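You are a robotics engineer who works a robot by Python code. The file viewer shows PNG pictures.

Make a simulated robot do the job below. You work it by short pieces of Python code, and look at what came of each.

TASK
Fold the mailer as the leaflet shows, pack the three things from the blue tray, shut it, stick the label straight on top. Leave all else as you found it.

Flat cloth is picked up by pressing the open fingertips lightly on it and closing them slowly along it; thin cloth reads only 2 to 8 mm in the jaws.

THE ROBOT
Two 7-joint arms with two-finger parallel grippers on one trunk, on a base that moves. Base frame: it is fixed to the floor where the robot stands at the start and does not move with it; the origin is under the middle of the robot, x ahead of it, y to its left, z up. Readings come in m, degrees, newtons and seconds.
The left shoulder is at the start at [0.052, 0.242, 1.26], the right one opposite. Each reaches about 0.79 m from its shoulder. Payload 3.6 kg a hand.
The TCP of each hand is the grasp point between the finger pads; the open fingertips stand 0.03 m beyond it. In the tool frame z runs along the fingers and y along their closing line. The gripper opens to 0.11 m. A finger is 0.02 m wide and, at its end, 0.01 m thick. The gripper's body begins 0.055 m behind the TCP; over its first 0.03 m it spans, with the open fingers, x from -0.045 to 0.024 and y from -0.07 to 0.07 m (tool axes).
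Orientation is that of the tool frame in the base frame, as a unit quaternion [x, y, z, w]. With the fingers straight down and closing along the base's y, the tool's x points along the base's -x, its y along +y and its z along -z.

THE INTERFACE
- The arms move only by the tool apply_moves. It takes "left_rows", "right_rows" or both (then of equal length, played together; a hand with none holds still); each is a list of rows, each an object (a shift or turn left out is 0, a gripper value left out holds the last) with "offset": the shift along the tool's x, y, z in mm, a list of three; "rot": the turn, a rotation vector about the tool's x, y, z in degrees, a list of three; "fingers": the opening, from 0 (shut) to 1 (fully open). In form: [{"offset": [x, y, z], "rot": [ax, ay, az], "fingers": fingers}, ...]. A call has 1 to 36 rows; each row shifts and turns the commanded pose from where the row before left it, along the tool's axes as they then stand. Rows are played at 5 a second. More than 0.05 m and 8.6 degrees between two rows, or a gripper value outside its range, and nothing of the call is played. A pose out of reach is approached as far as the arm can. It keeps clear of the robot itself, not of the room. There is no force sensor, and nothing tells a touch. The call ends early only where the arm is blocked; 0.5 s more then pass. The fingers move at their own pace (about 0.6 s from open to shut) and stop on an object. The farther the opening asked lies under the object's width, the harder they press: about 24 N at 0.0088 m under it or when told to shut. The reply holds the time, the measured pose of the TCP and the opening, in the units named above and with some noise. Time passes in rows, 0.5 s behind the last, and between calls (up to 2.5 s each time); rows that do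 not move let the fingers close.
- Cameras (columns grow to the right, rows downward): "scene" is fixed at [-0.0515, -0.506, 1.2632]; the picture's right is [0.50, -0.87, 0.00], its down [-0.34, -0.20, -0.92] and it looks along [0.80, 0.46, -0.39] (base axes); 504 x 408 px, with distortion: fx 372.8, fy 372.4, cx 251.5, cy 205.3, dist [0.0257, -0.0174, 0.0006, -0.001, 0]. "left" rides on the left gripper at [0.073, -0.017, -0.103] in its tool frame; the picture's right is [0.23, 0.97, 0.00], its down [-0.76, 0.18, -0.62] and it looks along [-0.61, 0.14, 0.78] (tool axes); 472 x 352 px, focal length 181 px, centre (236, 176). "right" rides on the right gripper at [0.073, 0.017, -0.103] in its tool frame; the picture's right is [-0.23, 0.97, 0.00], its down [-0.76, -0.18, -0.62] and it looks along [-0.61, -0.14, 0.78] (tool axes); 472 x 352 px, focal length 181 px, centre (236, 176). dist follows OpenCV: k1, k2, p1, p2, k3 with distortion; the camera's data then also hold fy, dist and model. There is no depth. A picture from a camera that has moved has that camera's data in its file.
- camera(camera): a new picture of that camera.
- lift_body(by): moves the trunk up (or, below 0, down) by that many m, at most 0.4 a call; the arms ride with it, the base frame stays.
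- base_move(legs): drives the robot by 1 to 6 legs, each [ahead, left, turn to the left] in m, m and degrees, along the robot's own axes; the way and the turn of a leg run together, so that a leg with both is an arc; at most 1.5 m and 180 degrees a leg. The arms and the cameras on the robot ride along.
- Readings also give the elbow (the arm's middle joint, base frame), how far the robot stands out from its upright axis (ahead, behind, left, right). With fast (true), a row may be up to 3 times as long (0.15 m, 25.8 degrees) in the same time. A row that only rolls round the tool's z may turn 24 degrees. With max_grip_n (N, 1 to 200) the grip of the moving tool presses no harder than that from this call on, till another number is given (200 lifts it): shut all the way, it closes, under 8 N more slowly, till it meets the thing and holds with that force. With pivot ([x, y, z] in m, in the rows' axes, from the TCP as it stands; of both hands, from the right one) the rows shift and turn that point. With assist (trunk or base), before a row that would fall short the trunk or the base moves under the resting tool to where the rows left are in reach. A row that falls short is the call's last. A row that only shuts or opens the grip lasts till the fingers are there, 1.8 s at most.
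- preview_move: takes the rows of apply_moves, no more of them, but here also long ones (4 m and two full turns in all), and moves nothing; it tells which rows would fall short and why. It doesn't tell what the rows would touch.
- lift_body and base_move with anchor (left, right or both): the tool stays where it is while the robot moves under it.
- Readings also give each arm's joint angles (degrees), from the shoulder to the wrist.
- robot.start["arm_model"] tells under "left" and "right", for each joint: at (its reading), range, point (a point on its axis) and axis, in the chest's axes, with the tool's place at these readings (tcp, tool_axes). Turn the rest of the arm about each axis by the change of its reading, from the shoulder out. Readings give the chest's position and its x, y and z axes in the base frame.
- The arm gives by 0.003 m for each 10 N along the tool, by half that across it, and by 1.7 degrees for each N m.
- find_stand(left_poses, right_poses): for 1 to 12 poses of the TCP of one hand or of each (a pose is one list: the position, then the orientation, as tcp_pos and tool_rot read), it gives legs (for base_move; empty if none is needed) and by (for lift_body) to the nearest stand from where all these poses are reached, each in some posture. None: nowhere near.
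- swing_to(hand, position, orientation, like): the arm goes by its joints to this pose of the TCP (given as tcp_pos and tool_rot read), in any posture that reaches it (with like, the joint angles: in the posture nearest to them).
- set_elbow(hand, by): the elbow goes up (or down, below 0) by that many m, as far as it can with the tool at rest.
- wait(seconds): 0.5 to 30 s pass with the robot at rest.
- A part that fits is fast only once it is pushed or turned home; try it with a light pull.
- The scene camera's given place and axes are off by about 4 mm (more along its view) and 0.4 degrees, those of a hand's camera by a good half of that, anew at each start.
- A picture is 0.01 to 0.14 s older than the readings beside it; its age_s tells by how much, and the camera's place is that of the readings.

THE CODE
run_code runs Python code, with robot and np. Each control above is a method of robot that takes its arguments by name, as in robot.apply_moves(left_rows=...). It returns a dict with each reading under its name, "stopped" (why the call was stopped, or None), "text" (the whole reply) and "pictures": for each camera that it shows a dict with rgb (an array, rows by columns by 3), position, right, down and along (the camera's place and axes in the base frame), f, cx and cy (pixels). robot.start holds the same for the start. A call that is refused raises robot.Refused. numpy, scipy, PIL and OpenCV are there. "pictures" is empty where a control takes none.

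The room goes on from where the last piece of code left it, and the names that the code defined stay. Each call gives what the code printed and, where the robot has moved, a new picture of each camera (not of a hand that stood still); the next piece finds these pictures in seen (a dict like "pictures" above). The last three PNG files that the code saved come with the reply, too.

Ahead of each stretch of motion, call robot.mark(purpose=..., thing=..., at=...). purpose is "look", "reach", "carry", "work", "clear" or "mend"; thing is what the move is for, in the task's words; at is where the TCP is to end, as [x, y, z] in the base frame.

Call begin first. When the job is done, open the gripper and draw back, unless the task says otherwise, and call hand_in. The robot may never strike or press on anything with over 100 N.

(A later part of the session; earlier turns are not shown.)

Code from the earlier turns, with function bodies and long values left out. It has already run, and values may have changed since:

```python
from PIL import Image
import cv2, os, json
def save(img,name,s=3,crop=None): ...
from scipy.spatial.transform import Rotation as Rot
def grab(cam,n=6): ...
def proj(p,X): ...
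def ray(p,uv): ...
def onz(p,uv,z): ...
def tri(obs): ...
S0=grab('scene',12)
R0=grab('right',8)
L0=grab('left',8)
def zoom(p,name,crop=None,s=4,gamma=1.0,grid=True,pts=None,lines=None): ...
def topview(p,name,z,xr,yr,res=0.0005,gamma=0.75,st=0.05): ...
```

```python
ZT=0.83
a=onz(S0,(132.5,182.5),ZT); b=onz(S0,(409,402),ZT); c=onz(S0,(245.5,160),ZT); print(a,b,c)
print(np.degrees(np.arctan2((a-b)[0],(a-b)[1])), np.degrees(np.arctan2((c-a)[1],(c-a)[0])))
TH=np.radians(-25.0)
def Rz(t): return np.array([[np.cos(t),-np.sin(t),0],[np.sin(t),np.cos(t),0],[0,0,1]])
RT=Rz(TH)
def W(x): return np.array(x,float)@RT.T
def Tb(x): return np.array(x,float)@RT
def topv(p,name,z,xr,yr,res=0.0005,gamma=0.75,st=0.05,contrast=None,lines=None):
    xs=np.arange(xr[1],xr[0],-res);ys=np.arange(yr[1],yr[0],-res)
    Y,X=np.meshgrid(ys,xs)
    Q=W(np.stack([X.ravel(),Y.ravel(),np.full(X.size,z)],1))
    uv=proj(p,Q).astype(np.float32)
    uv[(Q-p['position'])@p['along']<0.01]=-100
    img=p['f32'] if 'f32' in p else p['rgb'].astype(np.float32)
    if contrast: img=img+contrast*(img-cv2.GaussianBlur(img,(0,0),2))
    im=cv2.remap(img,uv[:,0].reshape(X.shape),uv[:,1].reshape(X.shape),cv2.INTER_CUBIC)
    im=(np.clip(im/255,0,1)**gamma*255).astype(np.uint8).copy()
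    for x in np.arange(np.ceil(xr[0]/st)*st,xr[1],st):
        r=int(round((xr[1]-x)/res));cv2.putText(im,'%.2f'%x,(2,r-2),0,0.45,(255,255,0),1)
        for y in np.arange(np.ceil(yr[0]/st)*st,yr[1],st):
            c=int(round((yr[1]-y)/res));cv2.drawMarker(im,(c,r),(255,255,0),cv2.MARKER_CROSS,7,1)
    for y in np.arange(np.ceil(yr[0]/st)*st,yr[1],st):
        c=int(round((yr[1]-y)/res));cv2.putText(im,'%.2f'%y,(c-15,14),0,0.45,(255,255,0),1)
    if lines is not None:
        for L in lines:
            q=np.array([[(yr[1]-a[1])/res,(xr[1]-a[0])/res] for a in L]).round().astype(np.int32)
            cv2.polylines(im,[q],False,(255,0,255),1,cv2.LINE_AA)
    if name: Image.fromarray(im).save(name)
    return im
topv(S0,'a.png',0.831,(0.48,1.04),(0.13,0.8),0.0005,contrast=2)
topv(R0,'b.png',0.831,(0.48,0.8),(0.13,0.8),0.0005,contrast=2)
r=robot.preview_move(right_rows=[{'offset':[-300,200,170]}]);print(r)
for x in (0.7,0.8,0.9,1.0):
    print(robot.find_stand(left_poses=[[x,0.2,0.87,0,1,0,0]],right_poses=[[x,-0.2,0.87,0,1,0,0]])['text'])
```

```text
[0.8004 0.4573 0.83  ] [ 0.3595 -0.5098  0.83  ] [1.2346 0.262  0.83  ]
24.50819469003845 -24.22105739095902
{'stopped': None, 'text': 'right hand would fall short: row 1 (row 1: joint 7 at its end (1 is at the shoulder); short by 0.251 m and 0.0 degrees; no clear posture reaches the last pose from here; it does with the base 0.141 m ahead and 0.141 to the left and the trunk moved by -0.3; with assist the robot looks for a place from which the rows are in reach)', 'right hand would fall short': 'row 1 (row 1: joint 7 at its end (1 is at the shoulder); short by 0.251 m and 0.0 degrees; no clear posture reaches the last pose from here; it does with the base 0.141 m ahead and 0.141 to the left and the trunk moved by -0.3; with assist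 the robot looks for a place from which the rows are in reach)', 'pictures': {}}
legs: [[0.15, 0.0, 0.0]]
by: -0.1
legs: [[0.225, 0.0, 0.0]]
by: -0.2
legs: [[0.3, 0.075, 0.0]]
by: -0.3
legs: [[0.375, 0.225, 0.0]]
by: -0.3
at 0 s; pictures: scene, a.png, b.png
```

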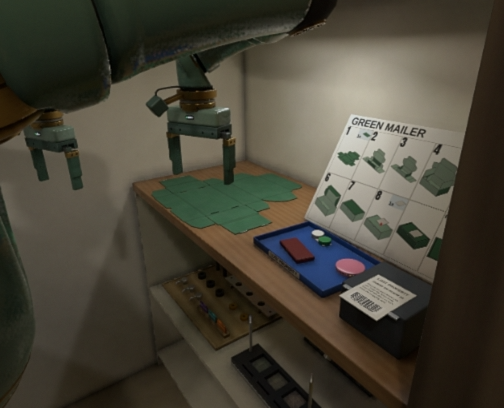

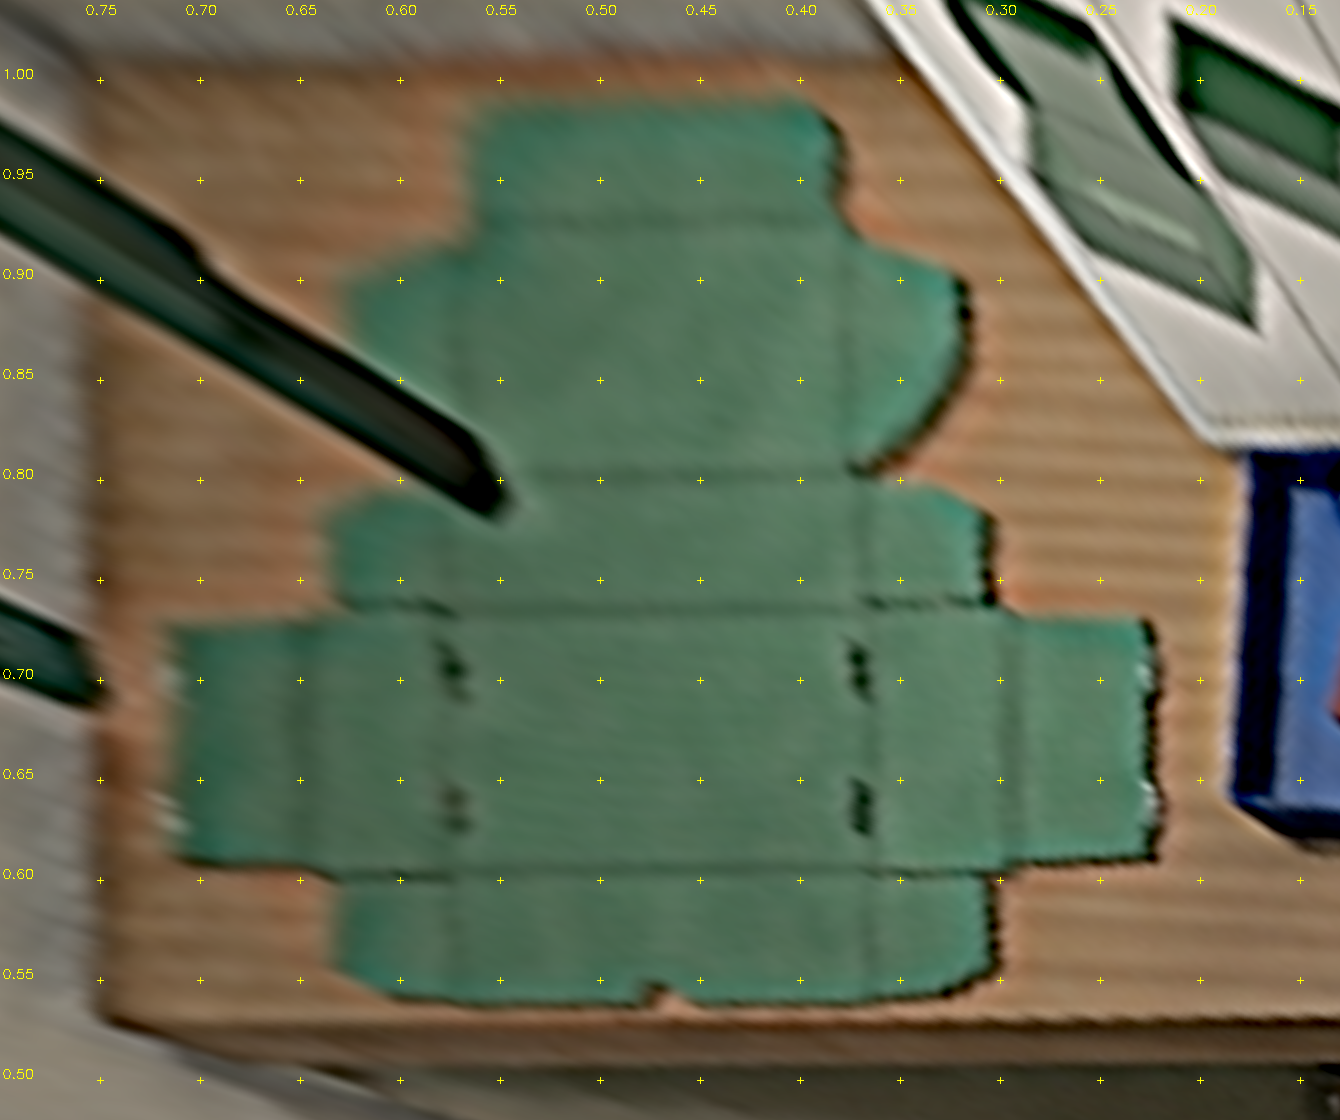

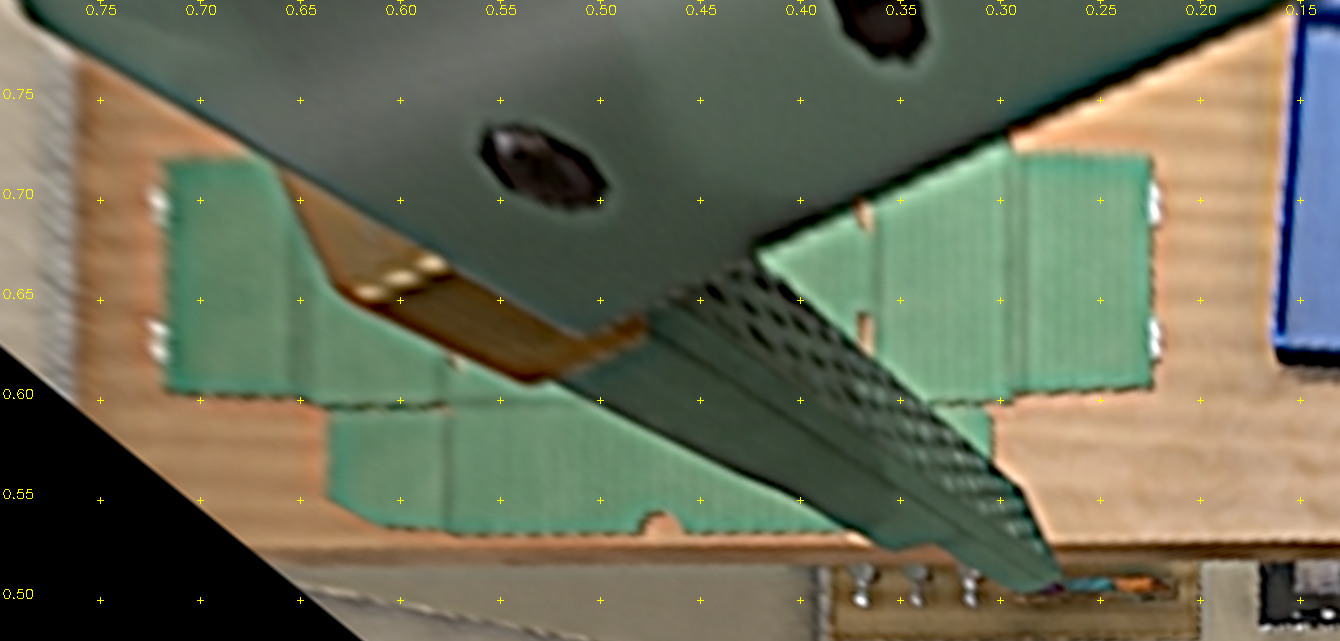

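```python
import time
AM=robot.start['arm_model']
def fk(hand,q):
    m=AM[hand];R=np.eye(3);t=np.zeros(3);pts=[];axs=[]
    for i in range(7):
        a=np.array(m['axis'][i]);a=a/np.linalg.norm(a);p=np.array(m['point'][i])
        pts.append(R@p+t);axs.append(R@a)
        Ri=Rot.from_rotvec(a*np.radians(q[i]-m['at'][i])).as_matrix()
        t=R@(p-Ri@p)+t;R=R@Ri
    return R@np.array(m['tcp'])+t,R@np.array(m['tool_axes']).T,np.array(pts),np.array(axs)
for h in ('left','right'):
    p,R,pts,axs=fk(h,[0]*7);print(h,p,'\n',R,'\n',pts,'\n',axs)
for x in np.arange(0.5,0.75,0.025):
    print(round(x,3),robot.find_stand(left_poses=[[x,0.24,0.87,0,1,0,0]],right_poses=[[x,-0.24,0.87,0,1,0,0]])['text'].replace('\n',' '))
zoom(S0,'a.png',(135,60,260,195),9,0.6)
zoom(S0,'b.png',(0,100,110,200),10,0.6)
```

```text
left [ 0.02    0.2418 -0.79  ] 
 [[-1.      0.0001  0.0004]
 [ 0.0001  1.      0.0001]
 [-0.0004  0.0001 -1.    ]] 
 [[ 0.0197  0.1736  0.0001]
 [ 0.0197  0.2416  0.0001]
 [ 0.0198  0.2417 -0.0935]
 [ 0.049   0.2417 -0.3119]
 [ 0.0199  0.2417 -0.4041]
 [ 0.02    0.2417 -0.6   ]
 [ 0.02    0.2417 -0.655 ]] 
 [[ 0.     -1.      0.    ]
 [ 1.      0.      0.0003]
 [-0.0003 -0.0001  1.    ]
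 [ 0.     -1.     -0.0001]
 [-0.0004 -0.0001  1.    ]
 [-0.0003 -0.866   0.5   ]
 [-0.0004 -0.0001  1.    ]]
right [ 0.02   -0.2418 -0.7899] 
 [[-1.     -0.      0.0002]
 [-0.0001  1.     -0.0001]
 [-0.0002 -0.0002 -1.    ]] 
 [[ 0.0197 -0.1737  0.0001]
 [ 0.0197 -0.2418  0.0001]
 [ 0.0198 -0.2418 -0.0935]
 [ 0.049  -0.2418 -0.3119]
 [ 0.0199 -0.2419 -0.4041]
 [ 0.0199 -0.2418 -0.5999]
 [ 0.0199 -0.2418 -0.6549]] 
 [[ 0.     -1.      0.    ]
 [-1.      0.     -0.0003]
 [ 0.0002  0.     -1.    ]
 [ 0.     -1.     -0.    ]
 [ 0.0002  0.     -1.    ]
 [ 0.0002 -0.8659 -0.5002]
 [ 0.0002 -0.0001 -1.    ]]
0.5 legs: [] by: -0.1
0.525 legs: [] by: -0.1
0.55 legs: [] by: -0.1
0.575 legs: [] by: -0.2
0.6 legs: [] by: -0.2
0.625 legs: [[0.075, 0.0, 0.0]] by: -0.1
0.65 legs: [[0.075, 0.0, 0.0]] by: -0.2
0.675 legs: [[0.075, 0.0, 0.0]] by: -0.2
0.7 legs: [[0.15, 0.0, 0.0]] by: -0.1
0.725 legs: [[0.15, 0.0, 0.0]] by: -0.2
at 0 s; pictures: scene, a.png, b.png
```

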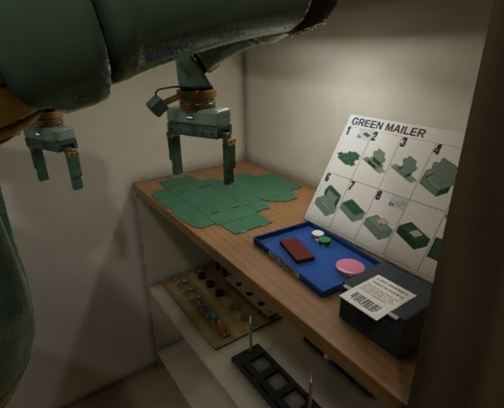

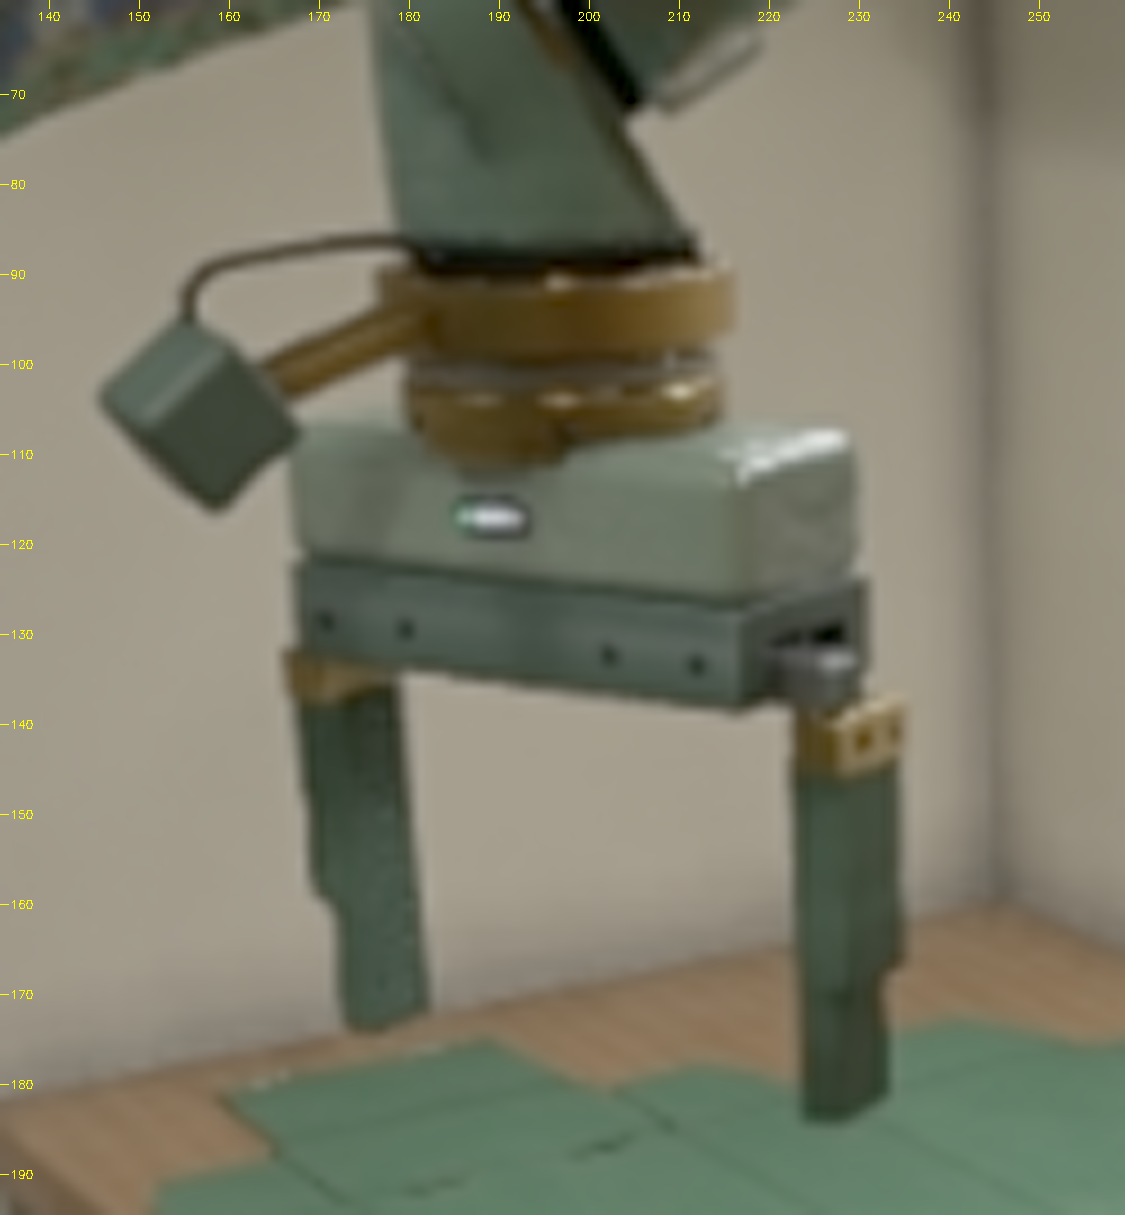

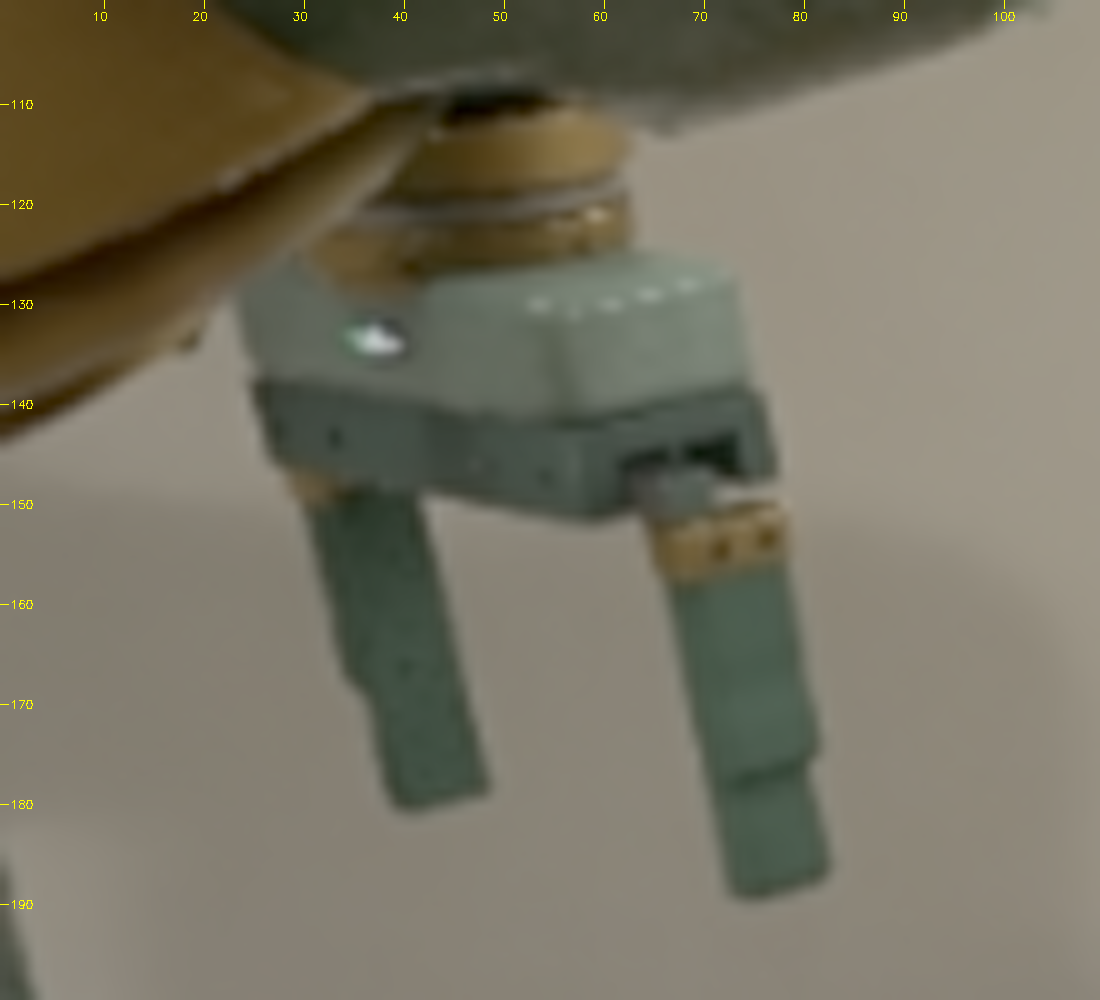

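```python
from scipy.optimize import least_squares
from scipy.spatial.transform import Slerp
ST=dict(robot.start)
def chest(st=None):
    st=st or ST
    return np.array(st['chest position']),np.array(st['chest axes']).T
def chest_at(u,v,head_deg,dz=0):
    R=Rz(np.radians(head_deg));c0=np.array(robot.start['chest position'])-[-0.0013,0.0002,0]
    return W([u,v,0])+R@c0+[0,0,dz], R@np.array(robot.start['chest axes']).T
def HR(zdir,xhint):
    z=np.array(zdir,float);z/=np.linalg.norm(z);x=np.array(xhint,float);x=x-z*(x@z);x/=np.linalg.norm(x)
    return np.stack([x,np.cross(z,x),z],1)
def Rax(ax,deg): 
    ax=np.array(ax,float);return Rot.from_rotvec(ax/np.linalg.norm(ax)*np.radians(deg)).as_matrix()
DOWN=HR([0,0,-1],[-1,0,0])
def ori(yaw=0,pitch=0,lean=0,roll=0):
    # counter axes. pitch>0: tips ahead of the wrist; lean>0: tips left of the wrist; roll: about the vertical before tilting; yaw: after
    return Rax([0,0,1],yaw)@Rax([0,1,0],-pitch)@Rax([1,0,0],lean)@Rax([0,0,1],roll)@DOWN
def swivel(pts):
    s,e,w=pts[1],pts[3],pts[5];n=(w-s)/np.linalg.norm(w-s);d=np.array([0,0,-1.]);d=d-n*(d@n);d/=np.linalg.norm(d)
    l=np.cross(n,d);ee=e-s;return np.degrees(np.arctan2(ee@l,ee@d))   # 0 = elbow down, >0 = to the left
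def jac(hand,q):
    p,R,pts,axs=fk(hand,q)
    return p,R,pts,np.vstack([np.cross(axs,p-pts).T,axs.T])
def ik(hand,pT,RTl,q0,ch,sw=None,it=60):
    c,C=ch;p=C.T@(W(pT)-c);R=C.T@RT@RTl
    rng=np.array(AM[hand]['range']);q=np.array(q0,float)
    for k in range(it):
        pp,RR,pts,J=jac(hand,q)
        e=np.r_[p-pp,0.2*Rot.from_matrix(R@RR.T).as_rotvec()];J[3:]*=0.2
        if sw is not None:
            s0=swivel(pts);g=np.zeros(7)
            for i in range(4):
                qq=q.copy();qq[i]+=0.5;g[i]=((swivel(fk(hand,qq)[2])-s0+180)%360-180)/0.5
            J=np.vstack([J,0.05*g]);e=np.r_[e,0.05*np.radians((sw-s0+180)%360-180)]
        if np.linalg.norm(e)<2e-4:break
        dq=np.degrees(J.T@np.linalg.solve(J@J.T+1e-4*np.eye(len(e)),e))
        dq*=min(1,25/max(1e-6,np.abs(dq).max()))
        q=np.clip(q+dq,rng[:,0],rng[:,1])
    return q,np.linalg.norm(e[:6]),Tb(pts@C.T+c)
def sols(hand,pT,RTl,ch,sw):
    out=[]
    for s6 in (-1,1):
        for q5 in (-100,0,100):
            for q7 in (-90,90):
                q,e,pts=ik(hand,pT,RTl,[50,20,-40 if hand=='left' else -40,70,q5,s6*90,q7],ch,sw,40)
                if e<1e-3 and not any(np.abs(q-o[0]).max()<8 for o in out): out.append((q,pts))
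    return out
for h in ('left','right'): print(h,swivel(fk(h,AM[h]['at'])[2]))
ch=chest_at(0.14,0.19,0,-0.08)
def tip2tcp(tip,R): return np.array(tip,float)-0.03*R[:,2]
t0=time.time()
for name,h,tip,R,sws in [('hold','left',(0.675,0.58,0.83),ori(pitch=20),(0,30,60)),('rock','left',(0.51,0.53,0.82),ori(pitch=5),(0,30,60)),
   ('front0','right',(0.51,0.38,0.81),ori(pitch=30),(-30,-60,-90)),('wing','right',(0.74,0.33,0.84),ori(lean=62,roll=-90),(-30,-60,-90))]:
    for sw in sws:
        for q,pts in sols(h,tip2tcp(tip,R),R,ch,sw): print(name,sw,q.round(),pts[3].round(3),pts[5].round(3))
print(time.time()-t0)
```

```text
left 75.4661264383127
right -111.02553429997319
hold 0 [  52.   -7.   -5.   58.   37. -104.   17.] [0.326 0.499 0.989] [0.6   0.58  1.037]
hold 0 [ 52.  -7.  -5.  58. 152. 104. 131.] [0.326 0.499 0.989] [0.6   0.58  1.037]
hold 30 [ 56.   6. -32.  58.  59. -98.  28.] [0.313 0.558 1.004] [0.6   0.58  1.037]
hold 60 [ 66.  16. -61.  58.  77. -85.  35.] [0.311 0.604 1.046] [0.6   0.58  1.037]
hold 60 [  66.   16.  -61.   58. -152.   85.  165.] [0.311 0.604 1.046] [0.6   0.58  1.037]
rock 0 [  29.   -5.  -10.   98.   73. -162.   58.] [0.24  0.465 0.909] [0.491 0.53  1.039]
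rock 0 [ 29.  -5. -10.  98. 108. 162.  94.] [0.24  0.465 0.909] [0.491 0.53  1.039]
rock 30 [  37.   15.  -31.   98.   88. -145.   69.] [0.224 0.567 0.934] [0.491 0.53  1.039]
rock 30 [ 37.  15. -31.  98. 152. 145. 133.] [0.224 0.567 0.934] [0.491 0.53  1.039]
rock 60 [  53.   30.  -58.   98.   93. -118.   68.] [0.229 0.648 1.004] [0.491 0.53  1.039]
front0 -30 [  34.   -4.  -63.   97.   52. -147.  142.] [0.416 0.104 0.915] [0.4   0.38  1.001]
front0 -30 [  34.   -4.  -63.   97.  114.  147. -156.] [0.416 0.104 0.915] [0.4   0.38  1.001]
front0 -60 [  54.    2.  -84.   97.   75. -141.  162.] [0.501 0.109 0.978] [0.4   0.38  1.001]
front0 -60 [  54.    2.  -84.   97.  146.  141. -127.] [0.5   0.109 0.978] [0.4   0.38  1.001]
front0 -90 [  76.    0. -105.   97.   85. -119.  168.] [0.545 0.14  1.07 ] [0.4   0.38  1.001]
wing -30 [ 37.  20. -20.  69. 102. -73. 134.] [ 0.496 -0.02   0.944] [0.74  0.136 0.943]
wing -30 [  37.   20.  -20.   69. -119.   73.  -87.] [ 0.496 -0.02   0.944] [0.74  0.136 0.943]
wing -60 [ 47.  34. -50.  69. 121. -52. 125.] [ 0.535 -0.063  0.992] [0.74  0.136 0.943]
wing -60 [ 47.  34. -50.  69. -87.  52. -82.] [ 0.535 -0.063  0.992] [0.74  0.136 0.943]
wing -90 [ 66.  40. -87.  69. -44.  35. -95.] [ 0.572 -0.071  1.058] [0.74  0.136 0.943]
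wing -90 [ 66.  40. -86.  69. 154. -35. 104.] [ 0.572 -0.071  1.057] [0.74  0.136 0.943]
8.28346848487854
at 0 s; pictures: none, as the robot has not moved
```

```python
r=robot.camera(camera='scene');print([k for k in r.keys()])
def box_edges(lo,hi):
    c=np.array([[x,y,z] for x in (lo[0],hi[0]) for y in (lo[1],hi[1]) for z in (lo[2],hi[2])])
    return [c[[0,1,3,2,0]],c[[4,5,7,6,4]],c[[0,4]],c[[1,5]],c[[2,6]],c[[3,7]]]
def hand_boxes(hand,w):
    s=-1 if hand=='left' else 1;B={}
    for g,n in ((1,'p'),(-1,'m')):
        a,b=sorted([g*w/2,g*(w/2+0.01)]);B['tip'+n]=([-0.01,a,0.008],[0.01,b,0.03])
        a,b=sorted([g*w/2,g*(w/2+0.017)]);B['fin'+n]=([-0.011,a,-0.055],[0.011,b,0.008])
    B['body']=([-0.045,-0.07,-0.105],[0.024,0.07,-0.055])
    B['flange']=([-0.036,-0.036,-0.14],[0.036,0.036,-0.105])
    B['wrist']=([-0.045,-0.045,-0.24],[0.045,0.045,-0.14])
    B['cam']=([0.03,s*0.019-0.02,-0.135],[0.103,s*0.019+0.02,-0.092])
    return B
def hand_lines(hand,p,R,w):
    return [W(np.array(e)@R.T+p) for lo,hi in hand_boxes(hand,w).values() for e in box_edges(lo,hi)]
def pose_of(hand,st=None):
    st=st or ST
    return Tb(st[hand+'_tcp_pos']),RT.T@Rot.from_quat(st[hand+'_tool_rot']).as_matrix()
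L=[]
for h in ('left','right'):
    p,R=pose_of(h);L+=hand_lines(h,p,R,0.11)
zoom(S0,'a.png',(0,40,260,200),6,0.6,lines=L)
zoom(R0,'b.png',None,3,0.8,lines=hand_lines('right',*pose_of('right'),0.11)[:24])
# leaflet, rectified
def rect(p,quad,name,wh):
    M=cv2.getPerspectiveTransform(np.float32(quad),np.float32([[0,0],[wh[0],0],[wh[0],wh[1]],[0,wh[1]]]))
    im=cv2.warpPerspective(p['f32'],M,wh,flags=cv2.INTER_CUBIC);im=im/np.percentile(im,99)
    Image.fromarray((np.clip(im,0,1)**0.8*255).astype(np.uint8)).save(name)
rect(S0,[(350.5,114.5),(475,134),(432,280),(304.5,218)],'c.png',(1400,1000))
```

```text
['stopped', 'text', 'taken', 'pictures']
at 0 s; pictures: a.png, b.png, c.png
```

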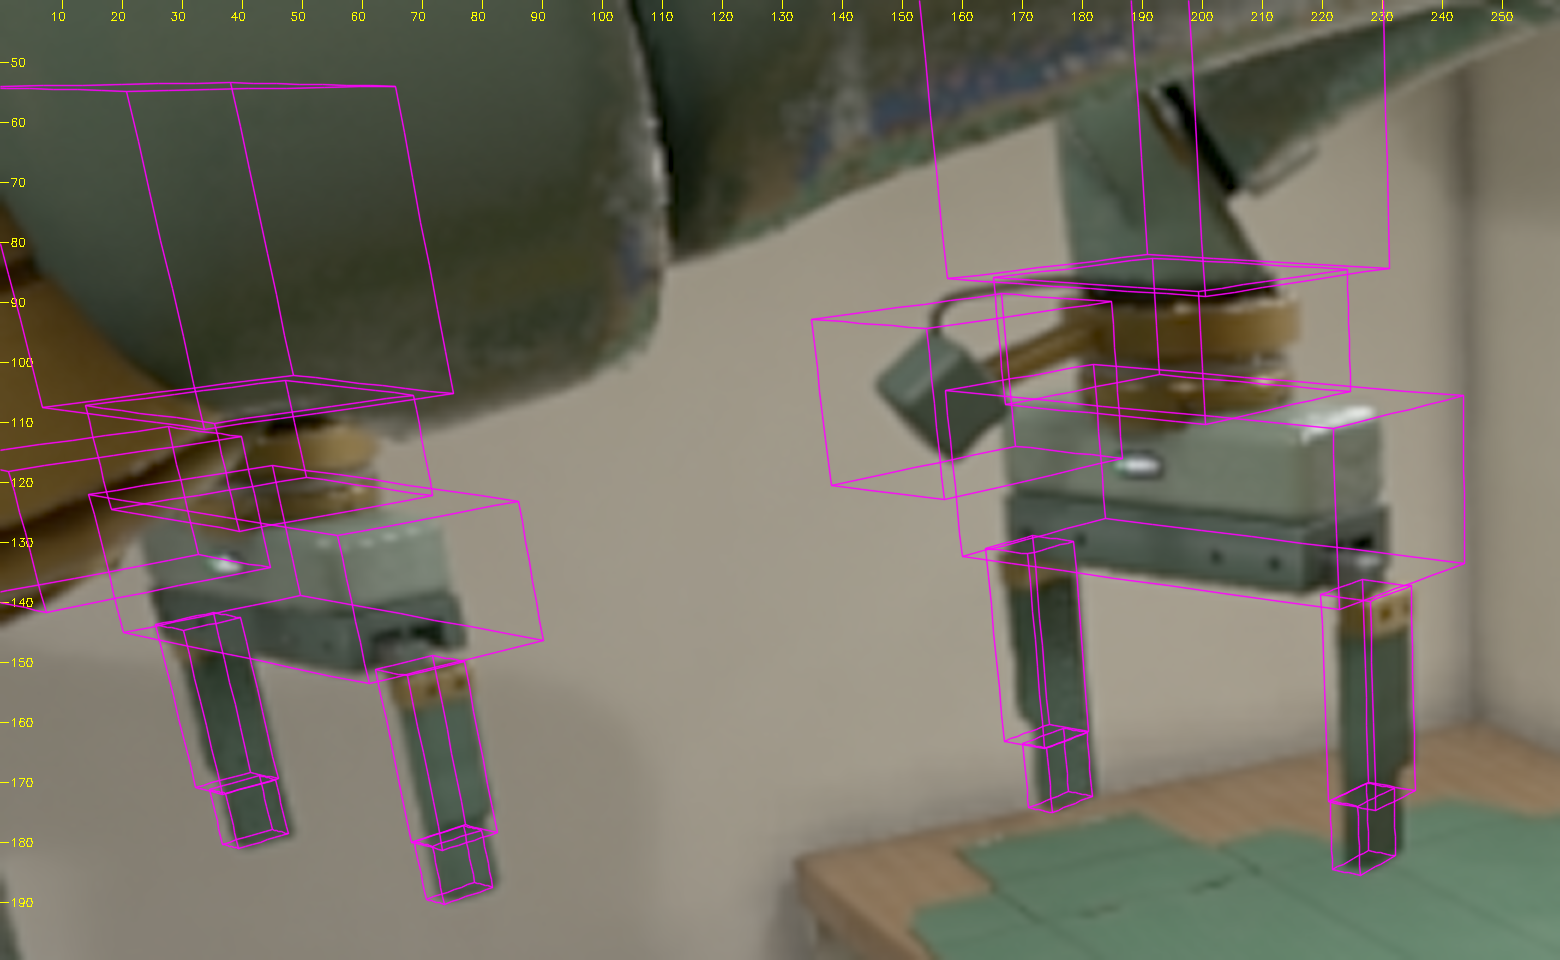

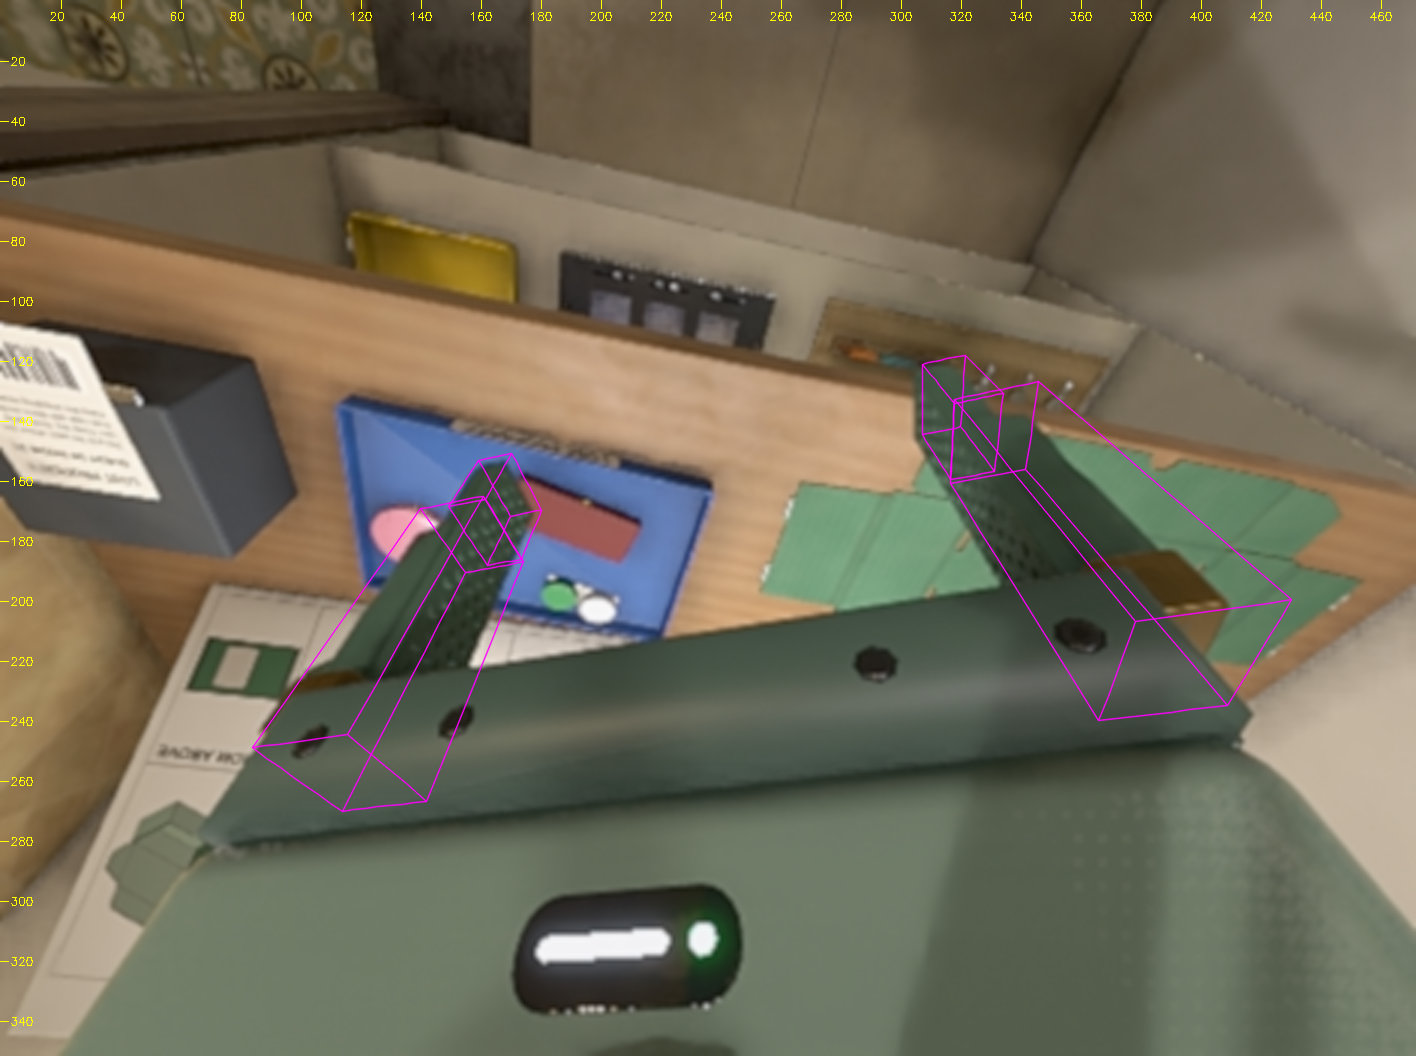

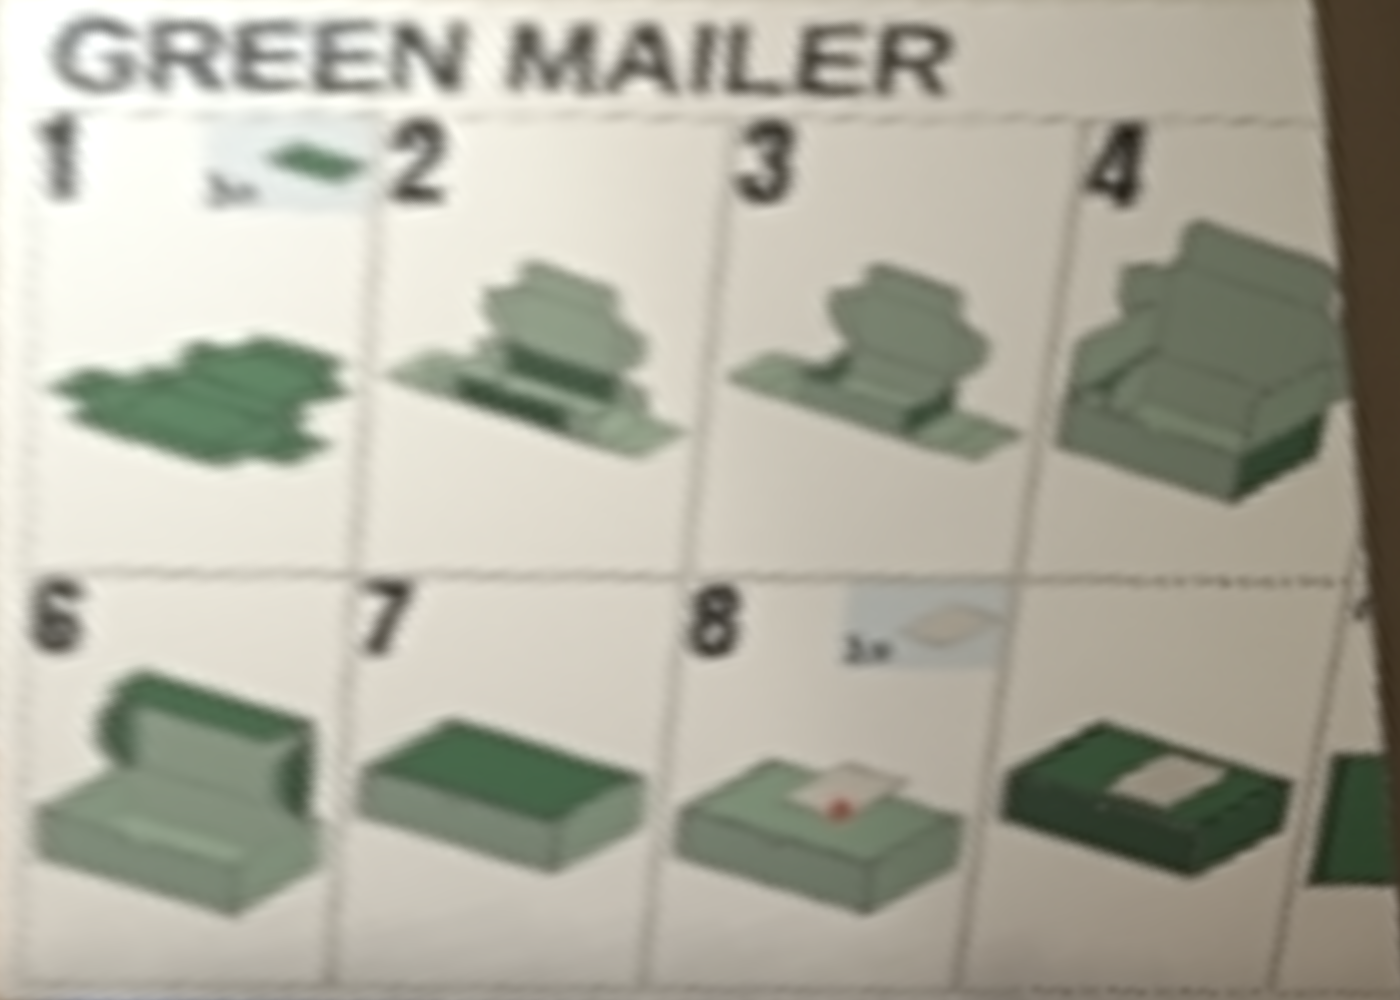

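```python
def hand_boxes(hand,w):
    s=-1 if hand=='left' else 1;B={}
    for g,n in ((1,'p'),(-1,'m')):
        a,b=sorted([g*w/2,g*(w/2+0.01)]);B['tip'+n]=([-0.01,a,0.005],[0.01,b,0.03])
        a,b=sorted([g*w/2,g*(w/2+0.016)]);B['fin'+n]=([-0.0105,a,-0.055],[0.0105,b,0.005])
    B['body']=([-0.024,-0.066,-0.103],[0.024,0.066,-0.055])
    B['back']=([-0.045,-0.066,-0.103],[-0.024,0.066,-0.055])
    B['flange']=([-0.031,-0.031,-0.14],[0.031,0.031,-0.103])
    B['wrist']=([-0.04,-0.04,-0.24],[0.04,0.04,-0.14])
    B['cam']=([0.03,s*0.019-0.018,-0.132],[0.1,s*0.019+0.018,-0.094])
    return B
# ---- blank model
BD=dict(a=0.0655,b=0.110,h=0.067,wl=0.105,ear=0.061,lid=0.127,lw=0.096,wing=0.061,tuck=0.060,so=0.066,sp=0.008,si=0.063)
def blank(pos,yaw=0,tilt=0,**A):
    d=BD;g=lambda k:A.get(k,0.);out={}
    R0=Rax([0,0,1],yaw)@Rax([0,1,0],-tilt);p0=np.array(pos,float)
    def child(par,o,xdir,ang):
        R,p=par;x=np.array(xdir,float);Rl=np.stack([x,np.cross([0,0,1],x),[0,0,1]],1)
        return R@Rl@Rax([0,1,0],-ang),p+R@np.array(o,float)
    def put(n,F,poly): out[n]=(F[0],F[1],np.array(poly,float))
    B=(R0,p0);put('base',B,[(-d['a'],-d['b']),(d['a'],-d['b']),(d['a'],d['b']),(-d['a'],d['b'])])
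    rc=lambda l,w:[(0,-w),(l,-w),(l,w),(0,w)]
    for n,sx in (('F',-1),('B',1)):
        F=child(B,(sx*d['a'],0,0),(sx,0,0),g(n));put(n,F,rc(d['h'],d['wl']))
        for m,sy in (('L',1),('R',-1)):
            s=sy*sx;E=child(F,(0,s*d['wl'],0),(0,s,0),g(n+m))
            put(n+m,E,[(x,-s*y) for x,y in [(0,0.002),(d['ear'],0.002),(d['ear'],0.047),(0.036,0.061),(0,0.064)]])
    Lf=child(F,(d['h'],0,0),(1,0,0),g('lid'));put('lid',Lf,rc(d['lid'],d['lw']))
    put('tuck',child(Lf,(d['lid'],0,0),(1,0,0),g('tuck')),[(0,-d['lw']),(0.05,-d['lw']+.002),(d['tuck'],-d['lw']+.012),(d['tuck'],d['lw']-.012),(0.05,d['lw']-.002),(0,d['lw'])])
    for m,s in (('L',1),('R',-1)):
        E=child(Lf,(0,s*d['lw'],0),(0,s,0),g('W'+m))
        put('W'+m,E,[(x,-s*y) for x,y in [(0,0.003),(0.025,0.015),(0.045,0.035),(0.058,0.06),(d['wing'],0.098),(0,0.122)]])
        O=child(B,(0,s*d['b'],0),(0,s,0),g('S'+m));put('S'+m,O,rc(d['so'],0.064))
        Sp=child(O,(d['so'],0,0),(1,0,0),g('P'+m));put('P'+m,Sp,rc(d['sp'],0.062))
        put('I'+m,child(Sp,(d['sp'],0,0),(1,0,0),g('I'+m)),[(0,-.061),(d['si'],-.058),(d['si'],.058),(0,.061)])
    return out
def bpt(Bk,n,x,y,z=0): R,p,_=Bk[n];return p+R@np.array([x,y,z])
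def blines(Bk): return [W(np.c_[np.vstack([P,P[:1]]),np.zeros(len(P)+1)]@R.T+p) for R,p,P in Bk.values()]
def bcloud(Bk,st=0.004):
    out={}
    for n,(R,p,P) in Bk.items():
        lo,hi=P.min(0),P.max(0);G=np.stack(np.meshgrid(np.arange(lo[0],hi[0],st),np.arange(lo[1],hi[1],st)),-1).reshape(-1,2)
        Q=np.roll(P,-1,0);cr=(Q-P)[None,:,0]*(G[:,None,1]-P[None,:,1])-(Q-P)[None,:,1]*(G[:,None,0]-P[None,:,0])
        G=G[(cr>=0).all(1)|(cr<=0).all(1)]
        E=np.concatenate([np.linspace(P[i],Q[i],int(np.linalg.norm(P[i]-Q[i])/0.002)+2) for i in range(len(P))])
        G=np.vstack([G,E]);out[n]=np.c_[G,np.zeros(len(G))]@R.T+p
    return out
def sdbox(X,lo,hi):
    lo=np.array(lo);hi=np.array(hi);q=np.abs(X-(lo+hi)/2)-(hi-lo)/2
    return np.linalg.norm(np.maximum(q,0),axis=1)+np.minimum(q.max(1),0)
def hcloud(hand,p,R,w):
    out={}
    for n,(lo,hi) in hand_boxes(hand,w).items():
        G=np.stack(np.meshgrid(*[np.linspace(lo[i],hi[i],max(2,int((hi[i]-lo[i])/0.01)+1)) for i in range(3)]),-1).reshape(-1,3)
        out[n]=G@R.T+p
    return out
def near(hand,p,R,w,clouds,lim=0.008):
    res=[]
    for n,X in clouds.items():
        Xl=(X-p)@R
        for k,(lo,hi) in hand_boxes(hand,w).items():
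            dd=sdbox(Xl,lo,hi).min()
            if dd<lim: res.append((k,n,round(dd*1000,1)))
    return res
def room(hand,p,R,w):
    X=np.vstack(list(hcloud(hand,p,R,w).values()));m=X[:,0]>0.525
    return dict(table=round(1000*((X[m,2].min() if m.any() else 9)-ZT)),wall=round(1000*(0.752-X[:,1].max())))
B0=blank((0.667,0.470,0.831))
zoom(S0,'a.png',(125,150,320,245),8,0.7,lines=blines(B0))
zoom(R0,'b.png',(230,110,472,240),6,0.8,lines=blines(B0))
ch=chest_at(0.14,0.19,0,-0.06)
qR=np.array(AM['right']['at'])
for name,tip,R in [('p30',(0.51,0.38,0.81),ori(pitch=30)),('p30y30',(0.51,0.38,0.81),ori(pitch=30,yaw=30)),('p35y45',(0.51,0.38,0.81),ori(pitch=35,yaw=45)),('r-90',(0.51,0.38,0.81),ori(pitch=25,lean=25,roll=-90)),('r-45',(0.51,0.38,0.81),ori(pitch=25,lean=25,roll=-45)),('r90',(0.51,0.38,0.81),ori(pitch=25,lean=25,roll=90)),('r180',(0.51,0.38,0.81),ori(pitch=25,lean=25,roll=180))]:
    for sw in (-70,-110):
        for q,pts in sols('right',tip2tcp(tip,R),R,ch,sw): print(name,sw,q.round(),pts[3].round(3),pts[5].round(3))
```

```text
p30 -70 [  60.    2.  -92.   95.   75. -130.  162.] [0.516 0.116 1.02 ] [0.4   0.38  1.001]
p30 -70 [  60.    2.  -92.   95.  161.  130. -112.] [0.516 0.115 1.02 ] [0.4   0.38  1.001]
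p30 -110 [  87.   -6. -120.   95.   86. -100.  168.] [0.542 0.171 1.142] [0.4   0.38  1.001]
p30 -110 [  87.   -6. -120.   95. -155.  100.  -73.] [0.542 0.172 1.142] [0.4   0.38  1.001]
p30y30 -70 [  58.   13.  -92.  106.   58. -110.  124.] [0.533 0.061 1.013] [0.415 0.325 1.001]
p30y30 -110 [  88.    4. -122.  106.   66.  -86.  142.] [0.569 0.127 1.145] [0.415 0.325 1.001]
p30y30 -110 [  88.    4. -122.  106. -164.   86.  -88.] [0.569 0.127 1.145] [0.415 0.325 1.001]
p35y45 -70 [ 56.  19. -92. 111.  46. -97. 105.] [0.536 0.026 1.007] [0.421 0.291 0.99 ]
p35y45 -110 [  87.    9. -124.  111.   51.  -80.  131.] [0.579 0.1   1.139] [0.421 0.291 0.99 ]
r-90 -70 [  56.   20.  -91.  112.   45.  -94. -127.] [0.536 0.02  1.007] [0.426 0.287 0.991]
r-90 -110 [  87.   10. -124.  112.   50.  -77. -101.] [0.582 0.094 1.14 ] [0.426 0.287 0.991]
r-45 -70 [  56.   20.  -91.  112.   45.  -94. -172.] [0.536 0.02  1.007] [0.426 0.287 0.991]
r-45 -110 [  87.   10. -124.  112.   50.  -77. -146.] [0.582 0.094 1.14 ] [0.426 0.287 0.991]
r90 -70 [ 56.  20. -91. 112.  45. -94.  53.] [0.536 0.02  1.007] [0.426 0.287 0.991]
r90 -110 [  87.   10. -124.  112.   50.  -77.   79.] [0.582 0.094 1.14 ] [0.426 0.287 0.991]
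r180 -70 [ 56.  20. -91. 112.  45. -94. -37.] [0.536 0.02  1.007] [0.426 0.287 0.991]
r180 -110 [  87.   10. -124.  112.   50.  -77.  -11.] [0.582 0.094 1.14 ] [0.426 0.287 0.991]
at 0 s; pictures: a.png, b.png
```

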